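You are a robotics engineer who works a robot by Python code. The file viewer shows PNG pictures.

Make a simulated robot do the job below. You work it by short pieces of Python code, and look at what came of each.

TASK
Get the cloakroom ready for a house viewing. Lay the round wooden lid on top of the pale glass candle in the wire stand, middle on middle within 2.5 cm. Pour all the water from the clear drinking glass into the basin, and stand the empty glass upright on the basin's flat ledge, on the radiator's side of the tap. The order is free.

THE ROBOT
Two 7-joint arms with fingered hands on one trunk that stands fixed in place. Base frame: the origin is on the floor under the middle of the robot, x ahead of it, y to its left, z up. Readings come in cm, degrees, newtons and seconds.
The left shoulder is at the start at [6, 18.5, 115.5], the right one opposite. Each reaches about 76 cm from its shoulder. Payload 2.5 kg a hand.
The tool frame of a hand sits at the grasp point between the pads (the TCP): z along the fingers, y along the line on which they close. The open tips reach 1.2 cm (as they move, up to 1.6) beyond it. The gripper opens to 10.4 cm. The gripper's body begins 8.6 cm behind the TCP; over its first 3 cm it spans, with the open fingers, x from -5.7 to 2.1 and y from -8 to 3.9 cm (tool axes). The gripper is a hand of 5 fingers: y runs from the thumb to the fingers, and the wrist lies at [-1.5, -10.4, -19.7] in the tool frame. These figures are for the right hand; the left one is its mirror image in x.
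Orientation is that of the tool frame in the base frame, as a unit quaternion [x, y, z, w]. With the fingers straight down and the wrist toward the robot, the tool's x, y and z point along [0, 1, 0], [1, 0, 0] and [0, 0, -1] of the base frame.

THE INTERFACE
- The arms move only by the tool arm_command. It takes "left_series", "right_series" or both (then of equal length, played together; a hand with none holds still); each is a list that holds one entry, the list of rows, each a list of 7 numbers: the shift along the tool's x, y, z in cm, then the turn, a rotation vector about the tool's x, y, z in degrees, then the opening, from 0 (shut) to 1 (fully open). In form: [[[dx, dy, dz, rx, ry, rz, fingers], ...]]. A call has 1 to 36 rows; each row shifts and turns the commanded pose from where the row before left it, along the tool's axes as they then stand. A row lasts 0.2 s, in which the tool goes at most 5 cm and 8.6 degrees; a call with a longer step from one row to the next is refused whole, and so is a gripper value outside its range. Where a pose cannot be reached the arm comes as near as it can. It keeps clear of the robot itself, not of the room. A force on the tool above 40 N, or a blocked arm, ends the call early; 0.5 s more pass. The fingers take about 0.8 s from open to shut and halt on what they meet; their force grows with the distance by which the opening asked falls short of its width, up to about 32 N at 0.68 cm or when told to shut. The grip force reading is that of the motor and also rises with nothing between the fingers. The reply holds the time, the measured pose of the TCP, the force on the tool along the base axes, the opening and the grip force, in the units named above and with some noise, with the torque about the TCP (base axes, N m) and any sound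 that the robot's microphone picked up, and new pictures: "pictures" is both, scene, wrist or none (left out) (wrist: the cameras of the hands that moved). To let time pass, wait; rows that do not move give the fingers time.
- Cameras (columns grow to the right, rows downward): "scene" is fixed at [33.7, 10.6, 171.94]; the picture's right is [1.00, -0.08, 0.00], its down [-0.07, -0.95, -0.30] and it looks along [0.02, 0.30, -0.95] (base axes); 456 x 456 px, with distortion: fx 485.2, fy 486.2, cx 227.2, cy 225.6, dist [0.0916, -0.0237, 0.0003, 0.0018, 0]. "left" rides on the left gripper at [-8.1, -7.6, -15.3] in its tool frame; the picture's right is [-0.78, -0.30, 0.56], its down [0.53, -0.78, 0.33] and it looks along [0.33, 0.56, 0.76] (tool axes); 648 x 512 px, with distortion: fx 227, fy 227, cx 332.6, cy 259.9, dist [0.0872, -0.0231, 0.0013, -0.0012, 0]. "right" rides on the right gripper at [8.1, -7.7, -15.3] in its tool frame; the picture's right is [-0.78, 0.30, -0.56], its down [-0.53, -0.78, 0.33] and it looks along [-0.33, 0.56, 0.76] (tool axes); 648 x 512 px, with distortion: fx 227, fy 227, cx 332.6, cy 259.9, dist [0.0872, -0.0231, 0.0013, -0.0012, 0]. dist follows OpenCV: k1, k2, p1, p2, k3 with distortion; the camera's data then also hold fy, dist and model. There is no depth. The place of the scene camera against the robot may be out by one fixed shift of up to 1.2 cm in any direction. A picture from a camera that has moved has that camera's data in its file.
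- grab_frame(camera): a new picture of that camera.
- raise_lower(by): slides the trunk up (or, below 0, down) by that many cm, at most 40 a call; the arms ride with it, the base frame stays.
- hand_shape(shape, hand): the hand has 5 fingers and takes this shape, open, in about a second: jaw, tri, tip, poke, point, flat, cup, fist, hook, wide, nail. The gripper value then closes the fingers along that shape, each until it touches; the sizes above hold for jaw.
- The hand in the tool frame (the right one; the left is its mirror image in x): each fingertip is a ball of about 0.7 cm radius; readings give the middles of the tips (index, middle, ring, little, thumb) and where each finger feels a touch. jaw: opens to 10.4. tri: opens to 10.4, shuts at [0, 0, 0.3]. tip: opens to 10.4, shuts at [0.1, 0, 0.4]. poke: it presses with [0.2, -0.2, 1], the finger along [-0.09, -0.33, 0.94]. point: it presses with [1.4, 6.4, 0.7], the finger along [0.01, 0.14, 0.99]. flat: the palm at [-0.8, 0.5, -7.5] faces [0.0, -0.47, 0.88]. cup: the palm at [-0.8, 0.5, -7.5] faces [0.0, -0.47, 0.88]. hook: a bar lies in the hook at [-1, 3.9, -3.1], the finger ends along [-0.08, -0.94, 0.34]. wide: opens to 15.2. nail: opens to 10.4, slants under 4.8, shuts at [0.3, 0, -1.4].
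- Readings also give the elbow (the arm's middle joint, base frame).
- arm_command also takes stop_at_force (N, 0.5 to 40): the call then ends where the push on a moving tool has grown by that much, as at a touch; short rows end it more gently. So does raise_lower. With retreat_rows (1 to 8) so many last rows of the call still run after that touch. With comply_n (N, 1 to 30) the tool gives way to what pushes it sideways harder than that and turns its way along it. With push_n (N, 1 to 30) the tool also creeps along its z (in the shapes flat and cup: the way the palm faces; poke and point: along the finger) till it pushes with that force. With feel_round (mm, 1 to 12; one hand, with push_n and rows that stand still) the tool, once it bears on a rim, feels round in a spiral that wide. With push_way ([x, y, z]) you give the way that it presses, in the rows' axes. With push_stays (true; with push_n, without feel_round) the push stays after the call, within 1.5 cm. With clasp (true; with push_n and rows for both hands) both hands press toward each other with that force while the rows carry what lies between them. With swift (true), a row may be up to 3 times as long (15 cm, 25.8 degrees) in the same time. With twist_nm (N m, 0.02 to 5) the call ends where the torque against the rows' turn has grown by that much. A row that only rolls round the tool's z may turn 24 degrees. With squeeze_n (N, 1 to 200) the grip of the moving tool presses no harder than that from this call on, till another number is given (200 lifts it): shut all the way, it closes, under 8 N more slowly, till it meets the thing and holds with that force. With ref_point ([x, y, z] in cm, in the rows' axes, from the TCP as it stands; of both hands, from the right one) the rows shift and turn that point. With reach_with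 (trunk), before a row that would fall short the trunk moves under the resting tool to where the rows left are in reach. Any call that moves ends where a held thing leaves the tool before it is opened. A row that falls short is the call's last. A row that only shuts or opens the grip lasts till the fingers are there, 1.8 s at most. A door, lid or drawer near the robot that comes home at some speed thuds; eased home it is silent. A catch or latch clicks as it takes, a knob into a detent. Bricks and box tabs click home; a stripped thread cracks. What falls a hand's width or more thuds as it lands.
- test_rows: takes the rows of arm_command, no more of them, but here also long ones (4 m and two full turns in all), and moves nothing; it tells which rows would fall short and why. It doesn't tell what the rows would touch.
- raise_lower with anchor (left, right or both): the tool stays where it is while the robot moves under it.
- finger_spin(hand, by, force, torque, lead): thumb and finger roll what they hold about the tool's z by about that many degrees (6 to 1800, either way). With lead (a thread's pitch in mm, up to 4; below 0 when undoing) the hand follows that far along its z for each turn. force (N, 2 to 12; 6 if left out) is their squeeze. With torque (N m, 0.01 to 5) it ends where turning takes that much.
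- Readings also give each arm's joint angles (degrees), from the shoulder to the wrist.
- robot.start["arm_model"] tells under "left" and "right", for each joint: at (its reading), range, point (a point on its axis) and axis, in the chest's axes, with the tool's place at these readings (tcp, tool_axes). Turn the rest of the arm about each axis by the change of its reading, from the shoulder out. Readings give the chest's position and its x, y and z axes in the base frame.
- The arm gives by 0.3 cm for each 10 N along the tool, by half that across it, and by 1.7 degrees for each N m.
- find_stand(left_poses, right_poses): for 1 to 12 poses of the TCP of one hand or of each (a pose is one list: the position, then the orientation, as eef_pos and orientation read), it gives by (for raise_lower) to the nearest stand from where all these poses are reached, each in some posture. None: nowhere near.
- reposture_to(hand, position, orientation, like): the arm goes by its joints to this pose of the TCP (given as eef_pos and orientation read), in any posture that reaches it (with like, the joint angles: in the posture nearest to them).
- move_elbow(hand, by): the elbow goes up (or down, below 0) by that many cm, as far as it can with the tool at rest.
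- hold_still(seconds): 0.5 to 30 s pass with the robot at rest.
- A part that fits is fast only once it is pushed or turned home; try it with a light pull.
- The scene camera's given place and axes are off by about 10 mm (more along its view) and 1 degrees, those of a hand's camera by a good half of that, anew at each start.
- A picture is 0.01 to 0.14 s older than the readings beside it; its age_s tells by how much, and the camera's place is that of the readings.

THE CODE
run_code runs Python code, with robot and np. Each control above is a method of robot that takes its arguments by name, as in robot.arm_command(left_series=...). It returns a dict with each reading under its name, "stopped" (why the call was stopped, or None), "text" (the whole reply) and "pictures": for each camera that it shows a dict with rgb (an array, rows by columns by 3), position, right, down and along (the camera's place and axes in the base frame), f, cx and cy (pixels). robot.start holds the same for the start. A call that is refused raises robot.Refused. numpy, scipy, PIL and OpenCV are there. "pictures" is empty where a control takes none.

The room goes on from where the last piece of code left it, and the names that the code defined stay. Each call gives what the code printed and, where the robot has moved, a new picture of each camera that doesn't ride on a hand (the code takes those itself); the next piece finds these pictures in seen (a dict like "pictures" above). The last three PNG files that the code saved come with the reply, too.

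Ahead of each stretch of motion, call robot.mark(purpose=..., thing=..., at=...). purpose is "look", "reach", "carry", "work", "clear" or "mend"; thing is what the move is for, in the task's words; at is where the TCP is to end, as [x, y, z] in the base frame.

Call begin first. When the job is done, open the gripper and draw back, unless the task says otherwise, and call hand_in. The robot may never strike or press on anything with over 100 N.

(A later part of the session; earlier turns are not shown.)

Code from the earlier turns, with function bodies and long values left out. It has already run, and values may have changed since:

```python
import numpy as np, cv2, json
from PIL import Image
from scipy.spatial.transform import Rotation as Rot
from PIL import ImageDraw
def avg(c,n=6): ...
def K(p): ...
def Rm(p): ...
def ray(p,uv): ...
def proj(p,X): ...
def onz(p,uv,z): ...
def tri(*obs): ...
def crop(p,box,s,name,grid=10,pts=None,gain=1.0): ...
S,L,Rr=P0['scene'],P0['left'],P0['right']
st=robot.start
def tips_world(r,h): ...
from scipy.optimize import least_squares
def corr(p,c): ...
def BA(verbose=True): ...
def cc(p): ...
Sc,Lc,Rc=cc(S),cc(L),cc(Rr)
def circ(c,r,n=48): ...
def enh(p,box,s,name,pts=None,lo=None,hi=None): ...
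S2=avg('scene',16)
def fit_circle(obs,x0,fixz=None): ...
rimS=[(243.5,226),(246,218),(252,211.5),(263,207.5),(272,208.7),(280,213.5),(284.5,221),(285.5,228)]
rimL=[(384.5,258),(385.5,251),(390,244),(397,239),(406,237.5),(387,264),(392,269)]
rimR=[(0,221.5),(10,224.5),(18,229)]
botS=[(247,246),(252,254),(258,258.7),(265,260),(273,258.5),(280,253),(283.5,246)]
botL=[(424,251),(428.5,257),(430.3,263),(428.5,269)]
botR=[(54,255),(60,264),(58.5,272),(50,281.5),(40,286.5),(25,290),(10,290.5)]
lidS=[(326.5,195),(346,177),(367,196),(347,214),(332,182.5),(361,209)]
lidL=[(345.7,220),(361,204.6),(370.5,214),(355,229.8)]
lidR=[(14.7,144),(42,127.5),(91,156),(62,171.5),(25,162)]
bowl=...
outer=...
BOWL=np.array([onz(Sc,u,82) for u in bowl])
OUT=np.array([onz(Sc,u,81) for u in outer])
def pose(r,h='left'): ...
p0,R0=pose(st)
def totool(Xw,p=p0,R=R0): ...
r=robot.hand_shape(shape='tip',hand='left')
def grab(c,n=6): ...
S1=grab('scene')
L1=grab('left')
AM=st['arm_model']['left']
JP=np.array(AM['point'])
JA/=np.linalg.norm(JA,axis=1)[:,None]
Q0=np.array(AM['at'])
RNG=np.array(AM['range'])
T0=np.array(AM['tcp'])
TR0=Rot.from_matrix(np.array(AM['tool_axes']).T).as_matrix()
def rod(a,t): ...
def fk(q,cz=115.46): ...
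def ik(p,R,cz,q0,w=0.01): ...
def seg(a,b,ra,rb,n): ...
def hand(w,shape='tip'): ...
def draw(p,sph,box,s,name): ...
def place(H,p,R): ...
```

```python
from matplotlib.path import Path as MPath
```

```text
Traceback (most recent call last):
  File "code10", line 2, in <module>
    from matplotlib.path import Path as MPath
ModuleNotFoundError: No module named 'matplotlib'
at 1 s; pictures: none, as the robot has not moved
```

```python
print('reeds',onz(Lc,(507,442),74.2),onz(Lc,(526,405.5),74.2),'neck',tri((Sc,(114.5,263)),(Lc,(510,408))))
print('rail corners',tri((Sc,(89.5,292)),(Lc,(567,438))),tri((Sc,(191,284.5)),(Lc,(481,321.5))),tri((Sc,(90.5,239)),(Lc,(501,454))))
RD=Rot.from_matrix(np.array([[0,1,0],[1,0,0],[0,0,-1.]]).T)
def ori(psi,th,phi): return Rot.from_euler('z',psi,degrees=True)*RD*Rot.from_euler('x',-th,degrees=True)*Rot.from_euler('y',phi,degrees=True)
def dcap(P,a,b,r):
    a=np.array(a,float);b=np.array(b,float);t=np.clip((P-a)@(b-a)/((b-a)@(b-a)),0,1); return np.linalg.norm(P-a-t[:,None]*(b-a),axis=1)-r
BPOLY=np.vstack([OUT[:,:2],[[64.3,58.8],[32,58.8]]]).astype(np.float32)
def sd(poly,P): return -np.array([cv2.pointPolygonTest(poly,(float(x),float(y)),True) for x,y in P[:,:2]])
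ENV=dict(hz=74.5,hy=36.75,ledge=82.2,wall=64.1,cz=60.5)
def env(H,skip=()):
    P=H[:,:3];r=H[:,3];hz=ENV['hz'];hy=ENV['hy'];d={}
    d['wall']=np.minimum(ENV['wall']-P[:,0],58.8-P[:,1])
    so=sd(BPOLY,P); sb=sd(BOWL[:,:2].astype(np.float32),P)
    top=ENV['ledge']-np.where(sb<0,9*(1-np.clip(1+sb/9,0,1)**2.2),0)
    dz=P[:,2]-top; 
    d['basin']=np.where(so<0,np.where(sb<0,dz*0.8,dz),np.hypot(so,np.maximum(dz,0)))
    d['tap']=np.min([dcap(P,(49.7,43.3,88),(56.5,50.2,87.5),1.8),dcap(P,(51.8,45.4,92),(56.5,50.2,92),1.6),dcap(P,(57.2,50.8,82),(57.2,50.8,91.5),2.7),dcap(P,(55.3,48.8,82),(55.3,48.8,88),2.)],0)
    d['soap']=np.minimum(dcap(P,(47.4,54.5,83),(47.4,54.5,92),2.9),dcap(P,(47.3,54.1,97),(45,51.5,97),1.2))
    d['handle']=np.min([dcap(P,(12.5,hy,hz),(21.8,hy,hz),1.25),dcap(P,(5.4,hy,hz-.2),(29,hy,hz-.2),.6),dcap(P,(5.4,hy,hz),(5.4,hy,50),.6),dcap(P,(29,hy,hz),(29,hy,50),.6)],0)
    d['reeds']=np.min([dcap(P,(11.7,36.7,60),t,.25) for t in REEDS]+[dcap(P,(11.7,36.7,53),(11.7,36.7,59),2.3)],0)
    d['rail']=np.minimum(dcap(P,(5.4,30,58),(29,30,58),.4),dcap(P,(29,30,58),(29,43,58),.4))
    return {k:(round(float((v-r).min()),1),int((v-r).argmin())) for k,v in d.items() if k not in skip}
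REEDS=[(8.8,35.66,74),(14.94,38.8,74.5),onz(Lc,(507,442),74.2),onz(Lc,(526,405.5),74.2)]
KNOB=np.array([60.12,41.21,83.7]); CK=np.array([21.2,36.4,62.0]); PIN=np.array([0,0,.3])
H=hand(3.6)
for th in [0,8,15]:
  for phi in [20,30,40,50]:
    best=[]
    for psi in range(-40,61,10):
        R=ori(psi,th,phi); e=env(place(H,KNOB-R.apply(PIN),R)); best.append((psi,e['wall'][0],e['tap'][0]))
    b2=[]
    for psi in range(-20,101,20):
        R=ori(psi,th,phi); e=env(place(H,CK+[0,0,1.]-R.apply(PIN),R)); b2.append((psi,e['handle'][0],e['reeds'][0],e['basin'][0]))
    print(th,phi,'pick',best,'\n   place',b2)
```

```text
reeds [ 9.6522547  38.88114001 74.2       ] [13.21989877 33.33398486 74.2       ] neck (array([12.27, 36.28, 63.44]), [0.11, 0.11])
rail corners (array([ 5.77, 31.  , 59.43]), [0.01, 0.01]) (array([28.65, 30.99, 59.06]), [0.16, 0.16]) (array([ 6.17, 42.8 , 61.05]), [0.2, 0.2])
0 20 pick [(-40, 0.3, 1.2), (-30, 0.3, 1.8), (-20, 0.3, 2.6), (-10, -0.0, 3.5), (0, -0.4, 4.3), (10, -0.7, 4.4), (20, -0.9, 4.3), (30, -1.3, 4.0), (40, -1.6, 3.8), (50, -3.7, 3.6), (60, -6.2, 3.6)] 
   place [(-20, -3.1, -0.5, 2.4), (0, -2.2, -0.6, 2.0), (20, -1.9, 1.0, 1.3), (40, -1.6, 3.1, 0.7), (60, -1.5, 4.3, 0.3), (80, -1.5, 3.9, -2.4), (100, -1.4, 3.6, -7.6)]
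0 30 pick [(-40, 0.9, 1.4), (-30, 0.7, 2.5), (-20, 0.5, 3.7), (-10, 0.1, 4.4), (0, -0.4, 4.9), (10, -0.8, 5.3), (20, -1.3, 5.3), (30, -2.0, 5.2), (40, -2.5, 4.9), (50, -5.2, 4.7), (60, -7.9, 4.5)] 
   place [(-20, -1.3, -2.0, 2.8), (0, -0.8, -0.1, 2.1), (20, -0.8, 2.5, 1.2), (40, -0.9, 5.1, 0.1), (60, -1.0, 5.5, -0.8), (80, -1.2, 5.3, -11.8), (100, -1.3, 4.7, -7.9)]
0 40 pick [(-40, 1.4, 2.2), (-30, 1.1, 3.3), (-20, 0.7, 4.1), (-10, 0.2, 4.7), (0, -0.4, 5.2), (10, -0.9, 5.7), (20, -1.7, 6.1), (30, -2.5, 6.3), (40, -3.3, 6.0), (50, -6.4, 5.5), (60, -9.2, 5.2)] 
   place [(-20, 0.6, -1.5, 3.1), (0, 0.6, 1.4, 2.3), (20, 0.4, 4.3, 1.0), (40, 0.1, 5.8, -0.2), (60, -0.2, 6.4, -14.9), (80, -0.7, 6.4, -15.2), (100, -1.5, 5.9, -14.2)]
0 50 pick [(-40, 1.4, 2.6), (-30, 1.2, 3.5), (-20, 0.8, 4.4), (-10, 0.2, 4.9), (0, -0.4, 5.3), (10, -1.0, 5.7), (20, -2.0, 6.1), (30, -3.0, 6.4), (40, -3.9, 5.9), (50, -7.1, 5.5), (60, -10.1, 5.1)] 
   place [(-20, 2.2, 0.5, 3.2), (0, 2.1, 3.2, 2.3), (20, 2.0, 5.3, 1.0), (40, 1.3, 5.8, -0.4), (60, -0.1, 6.5, -16.3), (80, -1.5, 7.3, -17.7), (100, -2.1, 7.0, -16.4)]
8 20 pick [(-40, 0.9, -0.4), (-30, 0.9, 0.3), (-20, 0.8, 1.3), (-10, 0.5, 2.4), (0, 0.1, 3.2), (10, -0.2, 3.9), (20, -0.5, 4.1), (30, -0.6, 4.1), (40, -0.8, 4.1), (50, -2.6, 4.1), (60, -5.4, 4.2)] 
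   place [(-20, -3.3, -0.9, 3.0), (0, -2.0, -2.2, 2.5), (20, -1.4, -0.2, 1.8), (40, -1.1, 2.4, 1.5), (60, -0.9, 4.0, 0.9), (80, -0.9, 4.1, -1.1), (100, -0.8, 3.9, -10.5)]
8 30 pick [(-40, 1.4, 0.1), (-30, 1.2, 1.4), (-20, 0.9, 2.7), (-10, 0.5, 3.8), (0, 0.0, 4.8), (10, -0.4, 5.0), (20, -0.7, 5.1), (30, -1.1, 5.2), (40, -1.7, 5.2), (50, -4.4, 5.1), (60, -7.3, 5.0)] 
   place [(-20, -1.7, -2.4, 3.2), (0, -0.8, -1.1, 2.5), (20, -0.8, 1.8, 1.6), (40, -0.9, 4.3, 1.0), (60, -0.9, 5.3, -0.2), (80, -0.9, 5.2, -2.2), (100, -1.0, 5.0, -9.1)]
8 40 pick [(-40, 1.4, 1.3), (-30, 1.2, 2.8), (-20, 0.9, 3.7), (-10, 0.5, 4.6), (0, -0.0, 5.2), (10, -0.6, 5.7), (20, -0.9, 6.1), (30, -1.8, 6.2), (40, -2.5, 6.0), (50, -5.8, 5.6), (60, -8.8, 5.2)] 
   place [(-20, 0.3, -1.3, 3.2), (0, 0.5, 1.0, 2.5), (20, 0.4, 3.8, 1.4), (40, 0.2, 5.7, 0.6), (60, 0.1, 6.3, -1.1), (80, -0.6, 6.4, -15.8), (100, -1.1, 6.1, -14.2)]
8 50 pick [(-40, 1.4, 1.7), (-30, 1.2, 3.2), (-20, 1.0, 4.1), (-10, 0.5, 4.9), (0, -0.1, 5.3), (10, -0.7, 5.7), (20, -1.4, 6.1), (30, -2.4, 6.4), (40, -3.5, 5.9), (50, -6.8, 5.5), (60, -9.8, 5.1)] 
   place [(-20, 1.8, 0.1, 3.2), (0, 2.1, 2.9, 2.5), (20, 2.0, 5.2, 1.3), (40, 1.7, 5.7, 0.3), (60, 0.5, 6.4, -16.0), (80, -1.6, 7.2, -18.9), (100, -1.6, 7.2, -16.9)]
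15 20 pick [(-40, 1.4, -1.5), (-30, 1.2, -0.7), (-20, 1.0, 0.4), (-10, 0.8, 1.3), (0, 0.6, 2.4), (10, 0.3, 3.3), (20, 0.0, 3.9), (30, -0.2, 4.0), (40, -0.2, 4.2), (50, -1.8, 4.4), (60, -4.7, 4.4)] 
   place [(-20, -3.6, -1.8, 3.3), (0, -1.6, -2.4, 2.8), (20, -1.0, -0.5, 2.3), (40, -0.8, 1.9, 1.9), (60, -0.7, 3.9, 1.5), (80, -0.4, 4.1, 0.1), (100, -0.1, 4.3, -11.8)]
15 30 pick [(-40, 1.5, -0.7), (-30, 1.2, 0.6), (-20, 1.0, 1.8), (-10, 0.8, 3.0), (0, 0.5, 4.1), (10, 0.0, 4.7), (20, -0.3, 4.8), (30, -0.5, 5.0), (40, -1.0, 5.2), (50, -3.7, 5.5), (60, -6.8, 5.2)] 
   place [(-20, -1.6, -1.9, 3.3), (0, -0.7, -1.0, 2.8), (20, -0.6, 1.4, 2.0), (40, -0.4, 3.9, 1.5), (60, -0.3, 5.2, 0.4), (80, -0.3, 5.2, -1.3), (100, -0.4, 5.3, -11.4)]
15 40 pick [(-40, 1.5, 0.5), (-30, 1.2, 1.8), (-20, 1.0, 3.1), (-10, 0.8, 4.4), (0, 0.3, 5.3), (10, -0.2, 5.5), (20, -0.6, 5.7), (30, -1.1, 6.0), (40, -2.0, 6.0), (50, -5.3, 5.6), (60, -8.4, 5.2)] 
   place [(-20, 0.2, -2.2, 3.3), (0, 0.6, 0.6, 2.8), (20, 0.8, 3.4, 1.8), (40, 0.7, 5.6, 1.1), (60, 0.6, 6.2, -0.4), (80, -0.3, 6.4, -17.0), (100, -1.0, 6.4, -14.3)]
15 50 pick [(-40, 1.4, 0.9), (-30, 1.2, 2.4), (-20, 1.0, 4.0), (-10, 0.7, 4.9), (0, 0.2, 5.3), (10, -0.4, 5.7), (20, -0.9, 6.1), (30, -1.9, 6.4), (40, -3.3, 6.0), (50, -6.6, 5.6), (60, -9.7, 5.2)] 
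   place [(-20, 1.6, -0.2, 3.2), (0, 2.1, 2.6, 2.7), (20, 2.2, 5.1, 1.6), (40, 2.0, 5.6, 0.6), (60, 0.9, 6.3, -1.2), (80, -1.1, 7.1, -20.0), (100, -2.1, 7.3, -17.4)]
at 1 s; pictures: none, as the robot has not moved
```

```python
from scipy.interpolate import CubicSpline, PchipInterpolator
from scipy.spatial.transform import RotationSpline, Slerp
def mkpath(wps,v=3.0,wv=6.0,nmin=2,ease=True):
    """wps: list of (p,R,opening). smooth path; v cm/row, wv deg/row peak"""
    P=np.array([w[0] for w in wps],float); Rs=Rot.concatenate([w[1] for w in wps]); G=np.array([w[2] for w in wps])
    dt=[max(np.linalg.norm(P[i+1]-P[i])/v,np.degrees((Rs[i].inv()*Rs[i+1]).magnitude())/wv,1e-2) for i in range(len(P)-1)]
    t=np.r_[0,np.cumsum(dt)]
    fp=PchipInterpolator(t,P)
    Rmid=Rs[len(P)//2]; fr=PchipInterpolator(t,(Rs*Rmid.inv()).as_rotvec())
    n=max(nmin,int(np.ceil(t[-1]*(1.25 if ease else 1))))
    while True:
        u=np.linspace(0,1,n+1)
        if ease:
            a=0.2; vm=1/(1-a); u=np.where(u<a,vm*u*u/(2*a),np.where(u>1-a,1-vm*(1-u)**2/(2*a),vm*(u-a/2)))
        tt=u*t[-1]; pp=fp(tt); rr=Rot.from_rotvec(fr(tt))*Rmid; gg=np.interp(tt,t,G)
        if np.linalg.norm(np.diff(pp,axis=0),axis=1).max()<4.9 and np.degrees((rr[:-1].inv()*rr[1:]).magnitude()).max()<8.4: break
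        n+=1
    return [(pp[i],rr[i],float(gg[i])) for i in range(n+1)]
def torows(path):
    return [[float(x) for x in np.r_[a[1].inv().apply(b[0]-a[0]),np.degrees((a[1].inv()*b[1]).as_rotvec()),np.clip(b[2],0,1)]] for a,b in zip(path[:-1],path[1:])]
def check(path,q,cz,shape='tip',extra=None,every=2,skip=()):
    for i,(p,R,g) in enumerate(path):
        q,e=ik(p,R,cz,q)
        if i%every and i!=len(path)-1: continue
        H=hand(g*10.4,shape)
        if extra is not None: H=np.vstack([H,extra])
        pts=fk(q,cz)[2]; A=np.array(seg(pts[3],pts[5],5,4.3,6))
        d=env(np.vstack([place(H,p,R),A]),skip)
        print(i,p.round(1),'ik',round(e,1),q.round(0).astype(int),'elb',pts[3].round(0),{k:v for k,v in d.items() if v[0]<4})
    return q
RP=ori(-22,5,50)
PG=KNOB-RP.apply(PIN)
PRE=PG+np.array([-2.5,-2.0,4.0])
p,R=pose(r)
path=mkpath([(p,R,1.),(np.array([45,38.5,102.]),ori(-10,3,28),.6),(PRE,RP,.38)])
q=check(path,np.array(r['left_joint angles']),115.46)
print(robot.test_rows(left_series=[torows(path)])['text'])
print(robot.find_stand(left_poses=[list(PG)+list(RP.as_quat()),list(CK)+list(ori(10,5,50).as_quat())])['text'])
print(place(hand(3.6),PG,RP)[-1])
```

```text
0 [ 26.6  40.  114.6] ik 0.0 [ -32   76   93  116   96 -113   13] elb [  4.  45. 112.] {}
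2 [ 28.   39.9 113.9] ik 0.0 [ -34   77   91  117   94 -110   13] elb [  4.  45. 112.] {}
4 [ 32.2  39.4 111.5] ik 0.0 [ -38   79   84  121   87 -100   12] elb [  4.  45. 113.] {}
6 [ 37.   38.9 108.3] ik 0.0 [-44  83  77 122  77 -88  13] elb [  5.  45. 114.] {}
8 [ 41.5  38.6 104.9] ik 0.0 [-51  89  69 122  66 -76  16] elb [  7.  45. 116.] {}
10 [ 45.8  38.5 101.3] ik 0.0 [-58  96  63 118  53 -66  22] elb [ 10.  45. 117.] {}
12 [49.8 38.5 97.3] ik 0.0 [-64 105  56 112  40 -57  30] elb [ 14.  44. 118.] {}
14 [53.6 38.7 93. ] ik 0.0 [-64 118  39 104  25 -48  48] elb [ 19.  42. 120.] {'tap': (3.4, 48)}
16 [56.6 38.9 89.2] ik 0.0 [-64 139  17  94  11 -43  81] elb [ 25.  36. 123.] {'tap': (3.0, 48)}
18 [57.5 39.  87.9] ik 1.0 [-64 145  10  93   7 -41  92] elb [ 27.  34. 123.] {'wall': (3.3, 9), 'tap': (3.3, 45)}
every row is in reach
left fingertips at the last pose, as now bent (base frame): [[63.0, 37.2, 88.3], [55.9, 36.9, 91.4], [55.5, 37.6, 93.1], [55.4, 38.0, 94.2], [52.2, 41.5, 87.4]]
by: -10.0
[45.48525641 27.7495916  87.07663823  2.6       ]
at 1 s; pictures: scene
```

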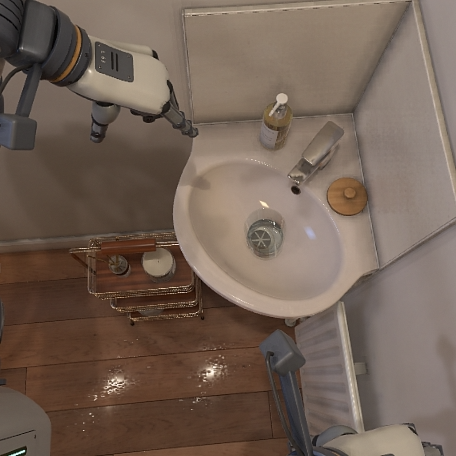

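```python
rng=np.random.default_rng(0)
def family(p,R,cz,n=40):
    out=[]
    for i in range(n):
        q,e=ik(p,R,cz,rng.uniform(RNG[:,0],RNG[:,1]),w=0.001)
        if e<0.15 and not any(np.abs(q-o).max()<14 for o in out): out.append(q)
    out.sort(key=lambda q:(q[5]>0,fk(q,cz)[2][3][2]))
    for q in out: print('   ',q.round().astype(int),'elb',fk(q,cz)[2][3].round())
    return out
RC=ori(10,5,50)
for cz in [115.5,105.5]:
    print(cz,'pick'); family(PG,RP,cz)
    print(cz,'place'); family(CK,RC,cz)
for nm,(pp,RR) in {'pick':(PG,RP),'place':(CK,RC)}.items():
    print(nm,robot.find_stand(left_poses=[list(pp)+list(RR.as_quat())])['text'])
```

```text
115.5 pick
    [ 28   7  21  75  -2 -40 -61] elb [20. 22. 93.]
    [ 25  17   8  75  -1 -41 -45] elb [19. 26. 93.]
    [ 36  -6  43  75  -4 -40 -87] elb [23. 17. 95.]
    [ 26  31 -12  75   1 -41 -22] elb [18. 32. 95.]
    [  52  -17   72   75   -5  -38 -118] elb [ 27.  12. 100.]
    [ 40  49 -50  75   3 -40  12] elb [ 19.  38. 102.]
    [ 48  53 -65  75   4 -40  22] elb [ 20.  39. 104.]
    [ 64  55 -91  75   4 -39  37] elb [ 21.  39. 108.]
    [  83  -13  122   75   -3  -36 -170] elb [ 32.  14. 111.]
    [  81   52 -119   75    5  -38   55] elb [ 24.  39. 112.]
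    [  95   44 -145   75    4  -37   75] elb [ 26.  36. 115.]
    [ 95  -2 145  75  -1 -35 161] elb [ 33.  19. 116.]
115.5 place
    [ -31  -12   18   87 -100  -28   57] elb [-6. 13. 92.]
    [-33  11  -8  87 -76 -53  59] elb [-7. 23. 92.]
    [-30  23 -22  87 -65 -65  64] elb [-5. 28. 93.]
    [-24  33 -38  87 -55 -75  70] elb [-2. 32. 93.]
    [168 139 122  87 -44 -85  78] elb [ 3. 35. 94.]
    [ -5  44 -70  87 -37 -89  83] elb [ 5. 36. 95.]
    [  30   41 -122   87   -8  -99  107] elb [16. 35. 96.]
    [  43   31 -145   87    9  -99  122] elb [21. 31. 97.]
    [ -27  -21   30   87   63   19 -115] elb [-4. 10. 92.]
    [ 159  145  138   87  127   78 -108] elb [-1. 33. 94.]
    [ 168  139  122   87  136   85 -102] elb [ 3. 35. 94.]
    [  -9   42  -64   87  139   87 -100] elb [ 4. 35. 94.]
    [  9  45 -90  87 153  94 -88] elb [ 9. 36. 95.]
105.5 pick
    [ 36   7  22  86  -4 -59 -64] elb [23. 22. 85.]
    [ 33  39 -14  86  11 -57 -24] elb [19. 35. 89.]
    [  54  -16   57   86  -16  -54 -100] elb [28. 12. 91.]
    [  65  -21   73   86  -19  -50 -114] elb [30. 11. 95.]
    [ 47  55 -46  86  17 -52  -1] elb [19. 40. 95.]
    [ 60  60 -66  86  20 -49  10] elb [19. 41. 99.]
    [  89  -21  107   86  -22  -42 -145] elb [ 32.  11. 105.]
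    [ 113   51 -145   86   21  -38   53] elb [ 23.  39. 111.]
    [-61 137  20  86  19 -34  69] elb [ 25.  36. 114.]
    [112  -5 143  86 -15 -32 170] elb [ 32.  17. 114.]
    [ 61 -20  67  86 162  52  71] elb [29. 11. 93.]
    [  61   60  -67   86 -160   49 -170] elb [19. 41. 99.]
    [ 89 -21 107  86 158  42  35] elb [ 32.  11. 105.]
    [ 113   51 -145   86 -159   38 -127] elb [ 23.  39. 111.]
    [108 -10 135  86 162  34   2] elb [ 32.  15. 112.]
    [ -60  139   17   86 -162   34 -109] elb [ 25.  36. 114.]
105.5 place
    [-40 -21  20 116 -67 -25  15] elb [-9.  9. 85.]
    [-45  15  -6 116 -62 -60  39] elb [-11.  25.  86.]
    [-36  40 -27 116 -51 -83  55] elb [-5. 35. 87.]
    [148 134 145 116 -47 -88  59] elb [-3. 37. 88.]
    [166 123 121 116 -37 -99  71] elb [ 3. 40. 89.]
    [ -11   58  -63  116  -36 -100   73] elb [ 4. 40. 90.]
    [  13   60  -91  116  -26 -107   84] elb [ 9. 41. 91.]
    [  55   46 -145  116    2 -113  114] elb [21. 37. 93.]
    [ -45   -2    6  116  113   44 -151] elb [-12.  18.  85.]
    [ 158  127  132  116  138   95 -114] elb [ 1. 39. 89.]
    [  29   59 -111  116  162  110  -88] elb [13. 41. 92.]
pick by: -10.0
place by: 0.0
at 1 s; pictures: scene
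```

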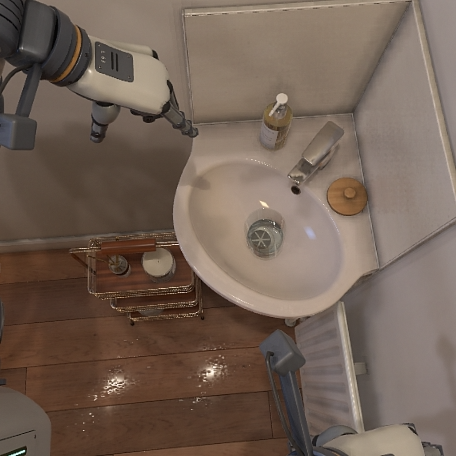

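```python
full=mkpath([(p,R,1.),(np.array([45,38.5,102.]),ori(-10,3,28),.6),(PRE,RP,.38)],v=4.5,wv=8)+mkpath([(PRE,RP,.38),(PG,RP,.38)])[1:]
print(len(full),robot.test_rows(left_series=[torows(full)])['text'])
way=[(p,R,1.),(np.array([45,38.5,102.]),ori(-10,3,28),.6),(PRE,RP,.38),(PG,RP,.38),(PG+[-3,-3,7],RP,0),(np.array([35,28,92.]),ori(0,5,50),0),(np.array([22,24,88.]),RC,0),(np.array([21,24,66.]),RC,0),(CK+[0,0,2],RC,0)]
print(robot.test_rows(left_series=[torows(way)])['text'])
qs=np.array(r['left_joint angles'])
MID=np.array([52,36,95.])
qm,e=ik(MID,RP,115.46,np.array([30,35,-15,85,0,-50,-20.]));print(qm.round(),e)
for t in np.linspace(0,1,9):
    q=qs*(1-t)+qm*t; a,b,pts=fk(q); print(a.round(),pts[3].round(),pts[5].round(),{k:v for k,v in env(np.vstack([place(hand(10),a,Rot.from_matrix(b)),seg(pts[3],pts[5],5,4.3,6)])).items() if v[0]<10})
```

```text
16 left hand would fall short: row 13, 14, 15 (row 13: joint 1, 2 at its end (1 is at the shoulder); short by 1.3 cm and 0.0 degrees; another posture of the arm reaches the last pose; with reach_with the robot looks for a place from which the rows are in reach)
left fingertips at the last pose, as now bent (base frame): [[65.5, 39.1, 84.2], [58.4, 38.9, 87.4], [58.0, 39.5, 89.1], [57.9, 40.0, 90.2], [54.7, 43.5, 83.4]]
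left hand would fall short: row 3, 4, 6, 7, 8 (row 3: joint 1, 2 at its end (1 is at the shoulder); short by 5.0 cm and 0.0 degrees; another posture of the arm reaches the last pose; with reach_with the robot looks for a place from which the rows are in reach)
left fingertips at the last pose, as now bent (base frame): [[26.9, 37.7, 64.4], [21.0, 33.7, 67.5], [20.4, 34.1, 69.2], [20.0, 34.4, 70.3], [15.4, 35.7, 63.5]]
[ 18.  41.  -9. 114.   6. -72. -17.] 0.014158389367785839
[ 27.  40. 115.] [  4.  45. 112.] [ 16.  42. 134.] {'wall': (8.7, 73)}
[ 29.  43. 111.] [  4.  45. 109.] [ 18.  43. 131.] {'wall': (9.1, 73)}
[ 32.  46. 108.] [  4.  44. 107.] [ 21.  44. 127.] {'wall': (7.9, 59)}
[ 34.  47. 104.] [  5.  43. 105.] [ 23.  44. 123.] {'wall': (7.0, 59), 'soap': (7.1, 9)}
[ 37.  48. 100.] [  6.  42. 102.] [ 26.  43. 119.] {'wall': (7.2, 33), 'soap': (2.9, 9)}
[40. 47. 97.] [  8.  41. 100.] [ 29.  40. 115.] {'wall': (8.9, 33), 'tap': (5.6, 9), 'soap': (2.4, 9)}
[44. 45. 95.] [10. 39. 99.] [ 32.  37. 112.] {'tap': (1.5, 9), 'soap': (4.5, 26)}
[48. 41. 94.] [12. 38. 97.] [ 34.  33. 110.] {'wall': (9.9, 9), 'tap': (3.7, 9), 'soap': (8.1, 48)}
[52. 36. 95.] [14. 36. 96.] [ 36.  27. 108.] {'wall': (6.0, 9), 'tap': (6.0, 48)}
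at 1 s; pictures: scene
```

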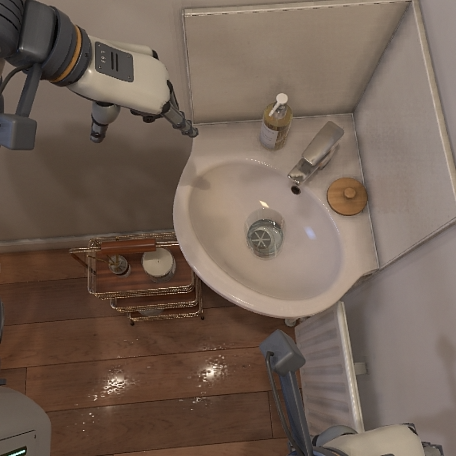

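```python
for MID,RM in [(np.array([50,33,103.]),RP),(np.array([50,33,101.]),ori(-15,5,45)),(np.array([52,34,104.]),ori(-15,5,45))]:
  for seed in [[30,35,-15,100,0,-70,-20.],[15,50,0,110,20,-70,-10.]]:
    qm,e=ik(MID,RM,115.46,np.array(seed));print(MID,qm.round(),round(e,2))
    m={}
    for t in np.linspace(0,1,17):
        q=qs*(1-t)+qm*t; a,b,pts=fk(q)
        for k,v in env(np.vstack([place(hand(10.4),a,Rot.from_matrix(b)),seg(pts[3],pts[5],5,4.3,6)])).items(): m[k]=min(m.get(k,99),v[0])
    print('  ',m,pts[3].round())
    for pp,RR in [(PRE,RP),(PG,RP)]:
        q,e=ik(pp,RR,115.46,q); print('     ',q.round(),fk(q)[2][3].round())
```

```text
[ 50.  33. 103.] [ 30.  39.  -9. 124.  10. -92. -21.] 0.01
   {'wall': 7.9, 'basin': 13.3, 'tap': 6.9, 'soap': 5.8, 'handle': 17.3, 'reeds': 18.5, 'rail': 34.9} [18. 35. 98.]
      [ 22.  35. -12.  90.   2. -53. -19.] [16. 34. 95.]
      [ 26.  32. -14.  75.   1. -41. -20.] [18. 32. 96.]
[ 50.  33. 103.] [ 32.  45. -14. 124.  13. -90. -14.] 0.02
   {'wall': 7.9, 'basin': 15.1, 'tap': 7.7, 'soap': 6.7, 'handle': 19.2, 'reeds': 20.3, 'rail': 37.2} [ 18.  37. 100.]
      [ 24.  40. -18.  90.   3. -52. -13.] [16. 35. 97.]
      [ 28.  36. -20.  75.   1. -41. -13.] [18. 34. 97.]
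[ 50.  33. 101.] [ 31.  34. -10. 120.   5. -95. -17.] 0.01
   {'wall': 7.7, 'basin': 12.2, 'tap': 5.0, 'soap': 4.5, 'handle': 16.4, 'reeds': 17.7, 'rail': 33.9} [19. 33. 97.]
      [ 22.  35. -12.  90.   2. -53. -19.] [16. 34. 96.]
      [ 26.  33. -14.  75.   1. -41. -20.] [18. 33. 96.]
[ 50.  33. 101.] [ 33.  41. -15. 120.   9. -94. -10.] 0.02
   {'wall': 7.7, 'basin': 14.0, 'tap': 5.7, 'soap': 5.3, 'handle': 18.2, 'reeds': 19.4, 'rail': 36.1} [19. 36. 99.]
      [ 24.  41. -19.  90.   3. -52. -12.] [16. 36. 97.]
      [ 28.  37. -21.  75.   1. -41. -13.] [18. 34. 97.]
[ 52.  34. 104.] [ 39.  34. -11. 114.   8. -96. -20.] 0.01
   {'wall': 5.7, 'basin': 13.0, 'tap': 5.6, 'soap': 4.3, 'handle': 17.8, 'reeds': 18.9, 'rail': 35.5} [22. 33. 99.]
      [ 22.  35. -12.  90.   2. -53. -19.] [16. 34. 96.]
      [ 26.  33. -14.  75.   1. -41. -20.] [18. 33. 96.]
[ 52.  34. 104.] [ 41.  40. -16. 114.  12. -95. -14.] 0.02
   {'wall': 5.7, 'basin': 14.7, 'tap': 6.5, 'soap': 5.4, 'handle': 19.5, 'reeds': 20.5, 'rail': 37.5} [ 21.  35. 101.]
      [ 24.  41. -19.  90.   3. -52. -12.] [16. 35. 97.]
      [ 28.  37. -21.  75.   1. -41. -13.] [18. 34. 97.]
at 1 s; pictures: none, as the robot has not moved
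```

```python
robot.mark(purpose='reach',thing='round wooden lid',at=[float(x) for x in PG.round(1)])
r=robot.reposture_to(hand='left',position=[50,33,103],orientation=[float(x) for x in RP.as_quat()],like=[32,45,-14,124,13,-90,-14])
def brief(r):
    print({k:r[k] for k in ['stopped','clock','left_eef_pos','left_force','left_torque','left_gripper_width','left_grip_force','left_joint angles','left_elbow','chest position']}); print('tips',tips_world(r,'left').round(2).tolist())
    extra=[l for l in r['text'].split('\n') if not l.startswith(('left_eef','left_ori','left_force','left_torque','left_grip','left_shape','left_fingertips','left_joint','left_elbow','right_','chest','trunk travel','clock'))]
    if extra: print(extra)
brief(r)
def full(p,name,s=2,pts=None,gain=1.3):
    h,w=p['rgb'].shape[:2]; crop(p,(0,0,w,h),s,name,grid=50,pts=pts,gain=gain)
L3=grab('left');S3=grab('scene');r3=r
pts=np.vstack([circ((60.06,41.21,82.76),3.76),circ((60.14,41.22,84.34),1.09,12),circ((44.01,36.41,82.21),3.96),circ((44.82,35.88,73.12),3.75)])
full(L3,'a.png',pts=proj(cc(L3),pts)); full(S3,'b.png',pts=proj(cc(S3),tips_world(r,'left')))
```

```text
{'stopped': None, 'clock': 4.9, 'left_eef_pos': [50.06, 32.97, 102.91], 'left_force': [0.7, 0.2, 0.9], 'left_torque': [0.01, -0.03, 0.03], 'left_gripper_width': 10.4, 'left_grip_force': 0.0, 'left_joint angles': [42.5, 59.8, -32.5, 123.6, 20.9, -85.7, 1.6], 'left_elbow': [16.93, 41.43, 106.11], 'chest position': [-0.05, -0.1, 115.5]}
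tips [[55.46, 30.91, 103.28], [48.3, 30.51, 106.63], [48.05, 31.02, 108.3], [47.97, 31.31, 109.47], [44.57, 35.34, 102.27]]
at 5 s; pictures: scene, a.png, b.png
```

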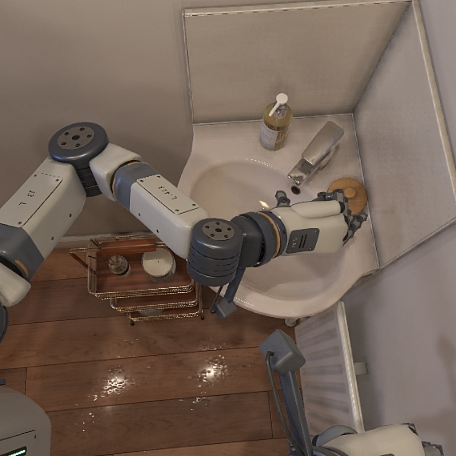

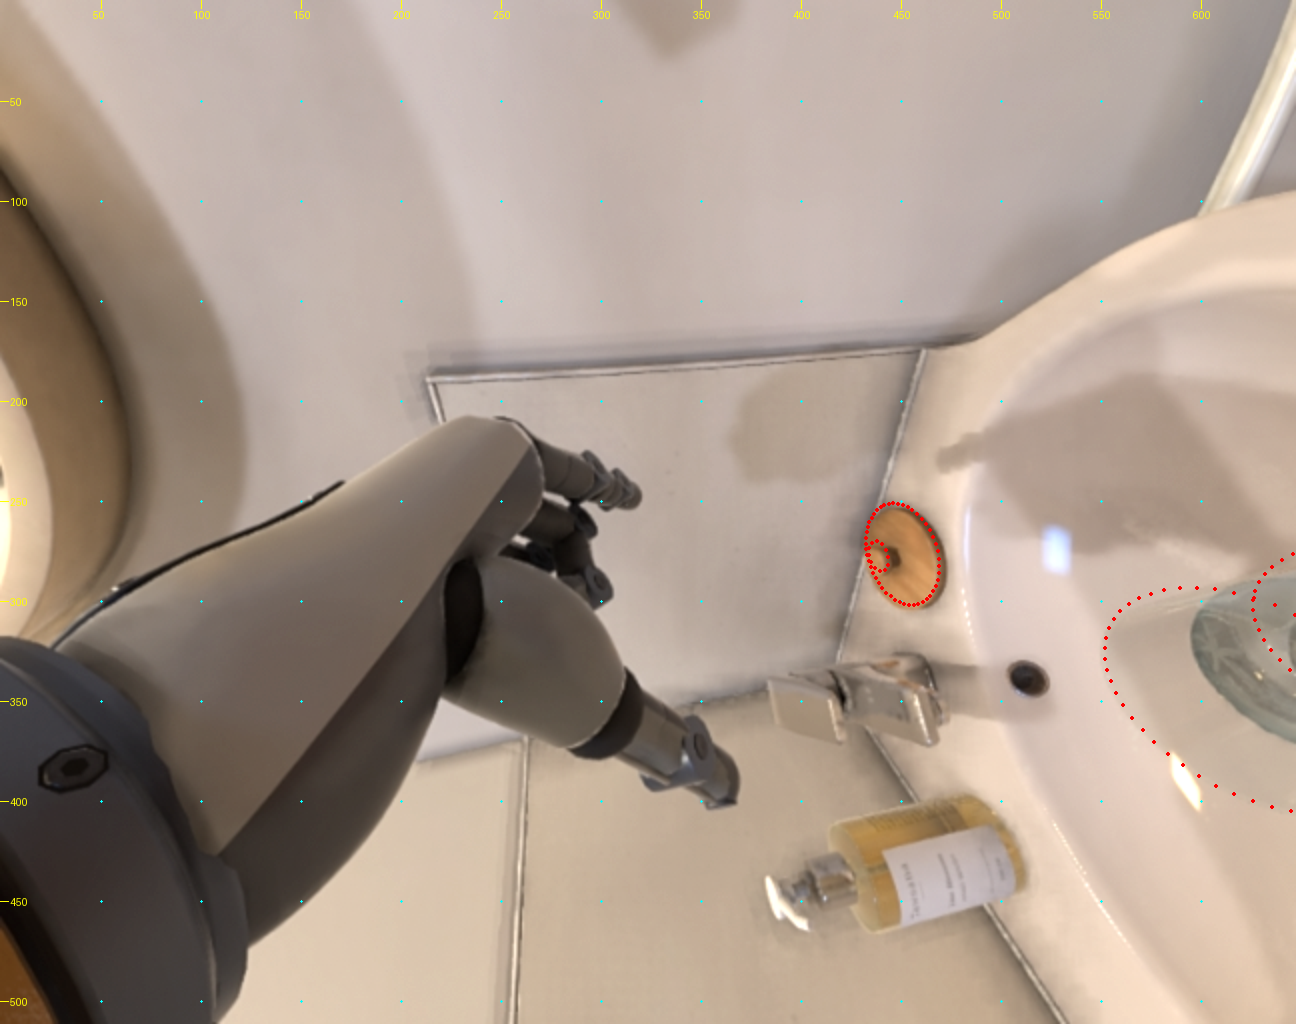

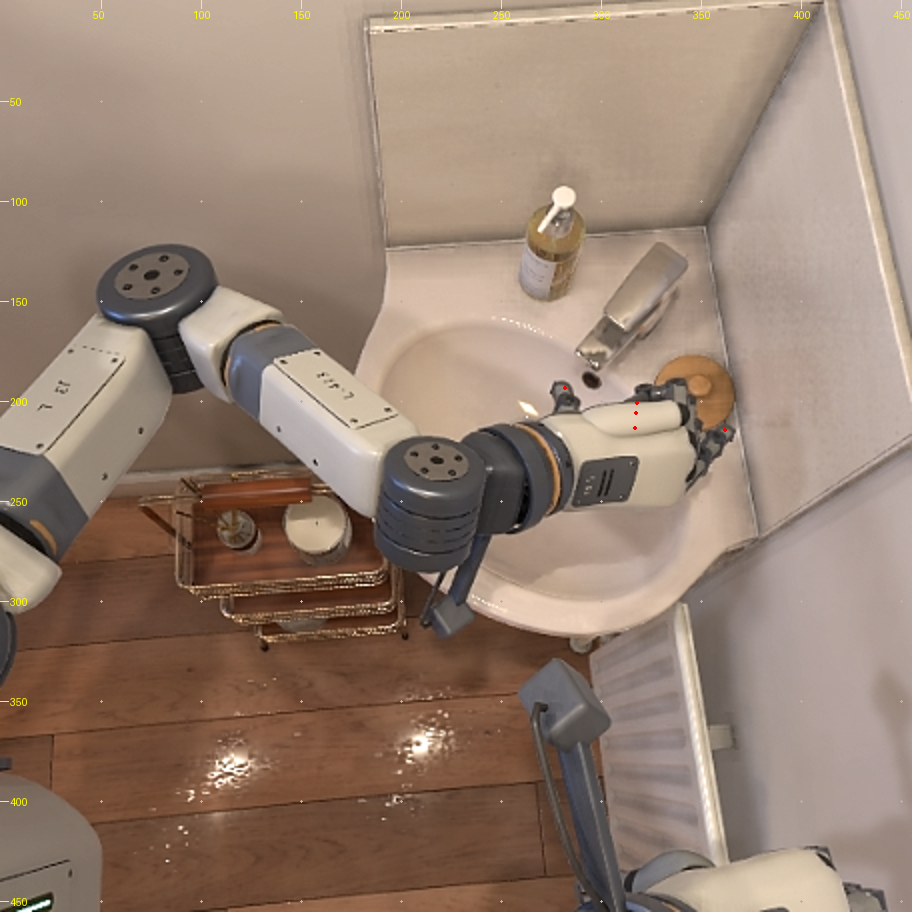

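```python
def run(path,**kw):
    rows=torows(path); out=None
    for i in range(0,len(rows),36):
        out=robot.arm_command(left_series=[rows[i:i+36]],**kw)
        if out['stopped']: break
    return out
p,R=pose(r)
PRE=PG+np.array([-1.5,-1.2,3.2])
path=mkpath([(p,R,1.),(PRE*0.7+p*0.3,RP,.42),(PRE,RP,.38)],v=2.5)
t=robot.test_rows(left_series=[torows(path+mkpath([(PRE,RP,.38),(PG,RP,.38)])[1:])])['text']; print(t)
if t.startswith('every'):
    r=run(path); brief(r)
    L4=grab('left');S4=grab('scene');R4=grab('right');r4=r
    pts=np.vstack([circ((60.06,41.21,82.76),3.76),circ((60.14,41.22,84.34),1.09,12),tips_world(r,'left')[[0,4]]])
    crop(L4,(270,220,450,380),7,'a.png',pts=proj(cc(L4),pts),gain=1.4); crop(R4,(0,60,180,230),6,'b.png',pts=proj(cc(R4),pts),gain=1.4); crop(S4,(280,140,400,250),9,'c.png',pts=proj(cc(S4),pts),gain=1.4)
```

```text
every row is in reach
left fingertips at the last pose, as now bent (base frame): [[65.5, 38.9, 84.4], [58.2, 38.4, 87.7], [57.9, 39.0, 89.4], [57.8, 39.3, 90.6], [54.6, 43.4, 83.4]]
{'stopped': None, 'clock': 7.3, 'left_eef_pos': [58.53, 39.84, 87.29], 'left_force': [0.7, 0.4, 0.3], 'left_torque': [-0.01, 0.01, -0.02], 'left_gripper_width': 3.9, 'left_grip_force': 0.0, 'left_joint angles': [33.2, 49.8, -37.8, 85.8, 5.3, -47.7, 3.1], 'left_elbow': [17.27, 38.41, 101.01], 'chest position': [-0.05, -0.09, 115.5]}
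tips [[60.98, 39.07, 87.32], [56.72, 37.4, 91.0], [56.46, 37.91, 92.66], [56.36, 38.21, 94.0], [56.09, 41.12, 86.92]]
["left joints allow a turn about the tool's z of: [100.0, -120.0]"]
at 7 s; pictures: scene, a.png, b.png, c.png
```

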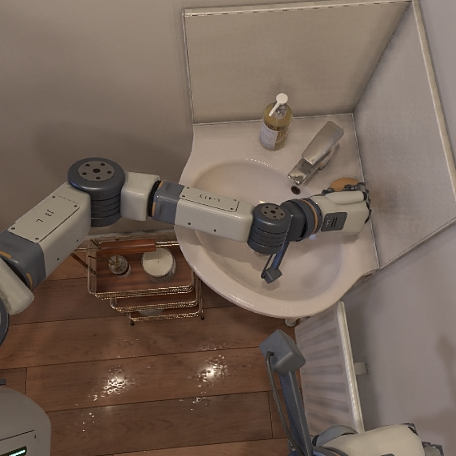

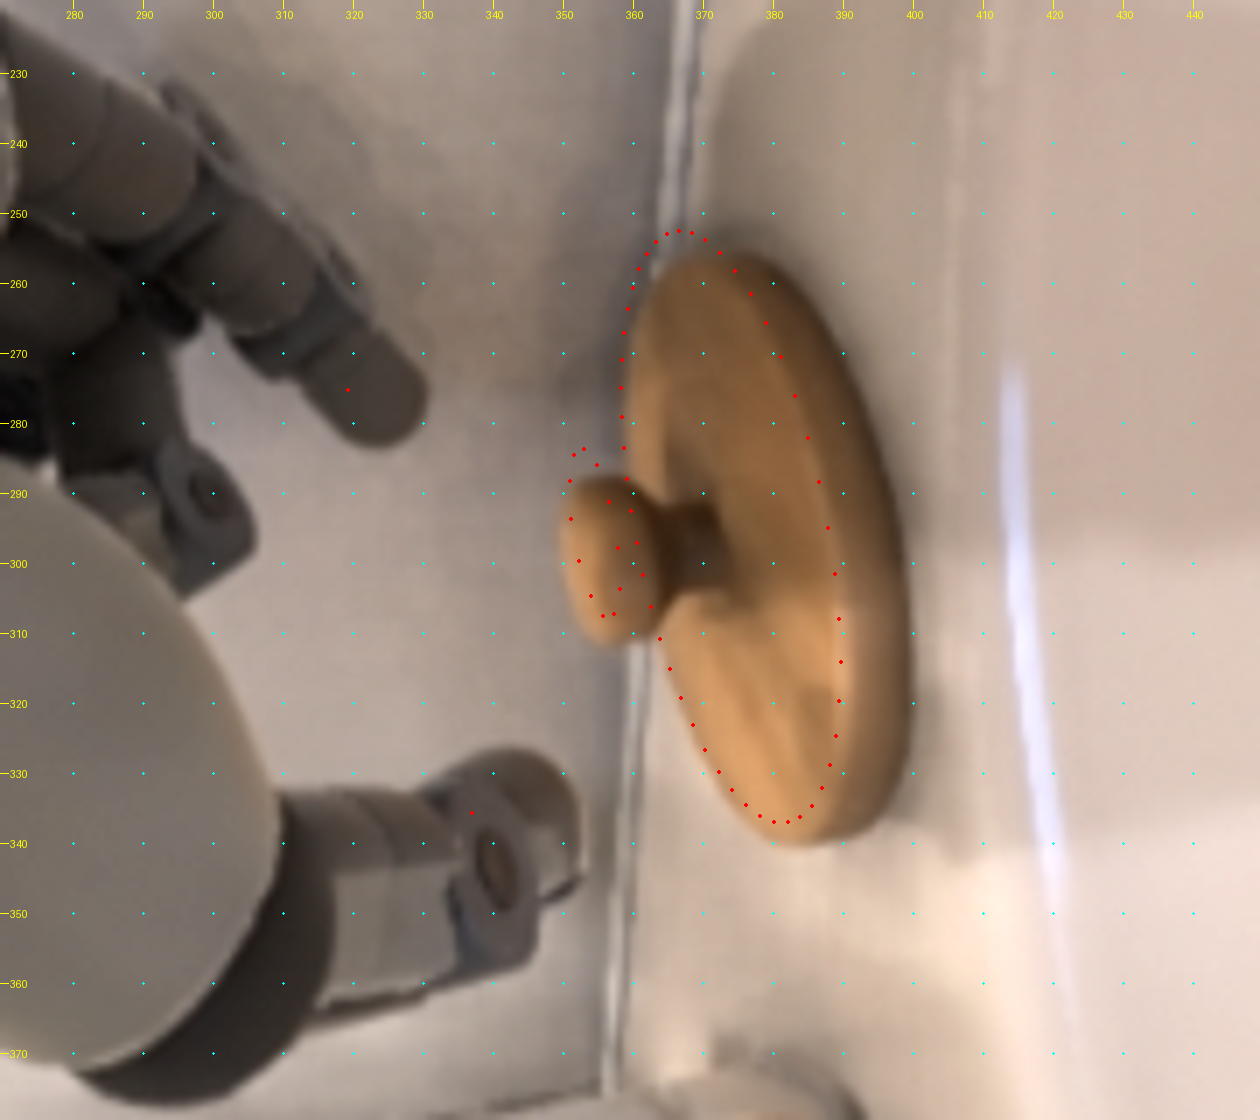

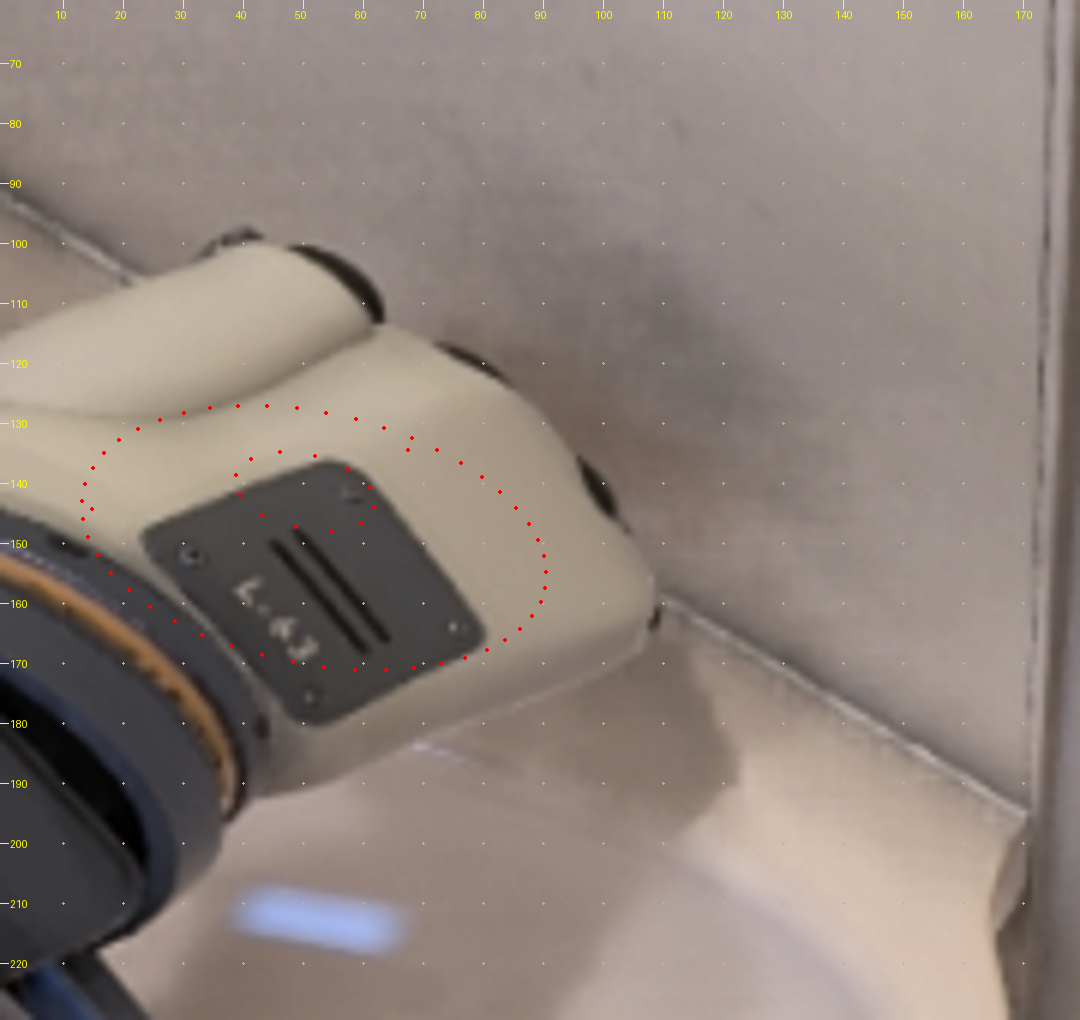

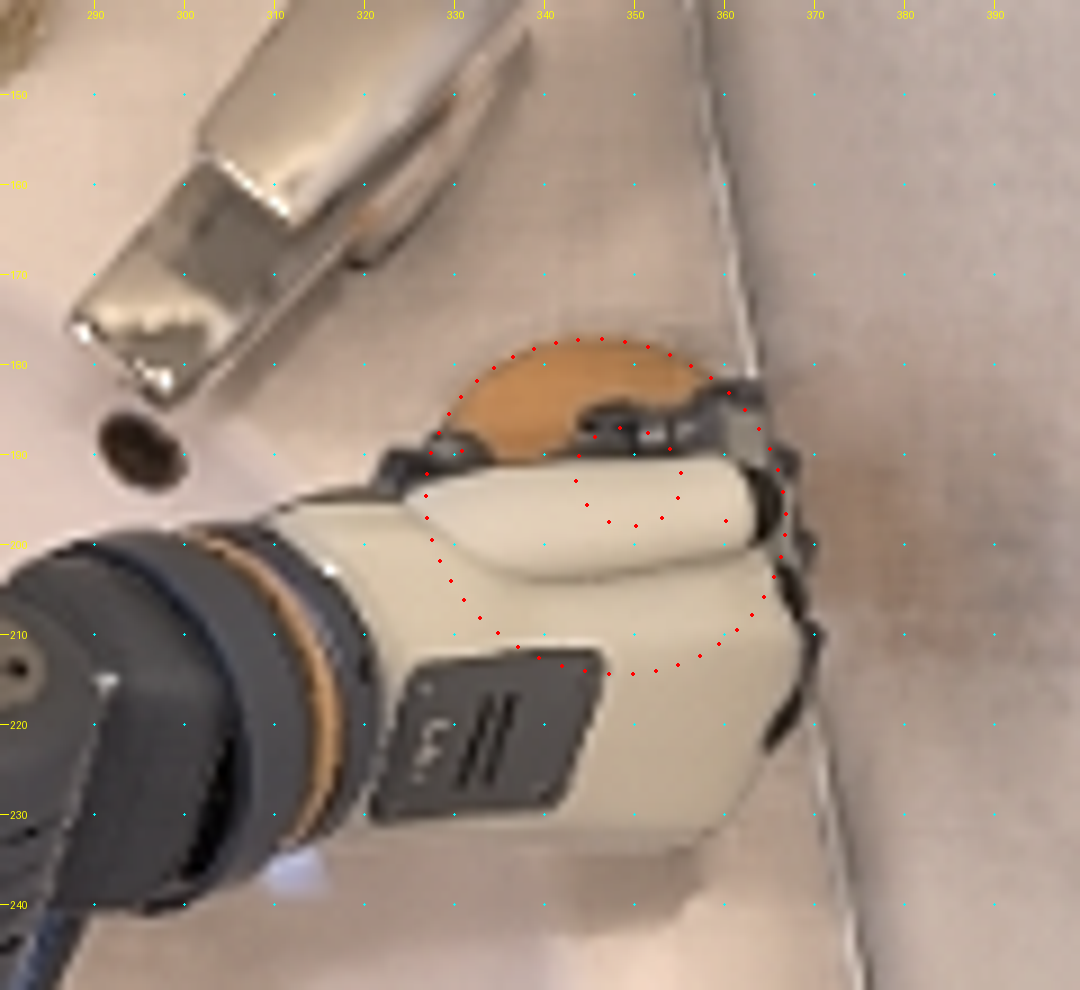

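```python
rr=[robot.grab_frame(camera='left') for i in range(3)]
print(rr[0].keys()); print(r['left_fingertips'])
crop(L3,(410,235,490,315),12,'a.png',gain=1.4)
full(L4,'b.png')
# effective camera in the tool frame
p,R=pose(r); print(R.inv().apply(L4['position']-p), R.inv().apply(Rm(L4)).round(3))
p3,R3=pose(r3); print(R3.inv().apply(L3['position']-p3))
print(R0.inv().apply(L['position']-p0), R0.inv().apply(Rm(L)).round(3))
```

```text
dict_keys(['stopped', 'text', 'taken', 'pictures'])
[[-0.02, 2.55, 0.3], [1.0, -0.4, -4.67], [2.54, -0.68, -5.47], [3.73, -0.76, -6.15], [0.07, -2.77, 0.27]]
[ -8.13749613  -7.63556991 -15.11183738] [[-0.777 -0.297  0.555]
 [ 0.534 -0.777  0.332]
 [ 0.333  0.554  0.763]]
[ -7.8728122   -7.70612089 -15.21459263]
[ -7.96  -7.6  -15.43] [[-0.776 -0.298  0.556]
 [ 0.536 -0.776  0.332]
 [ 0.332  0.556  0.762]]
at 7 s; pictures: a.png, b.png
```

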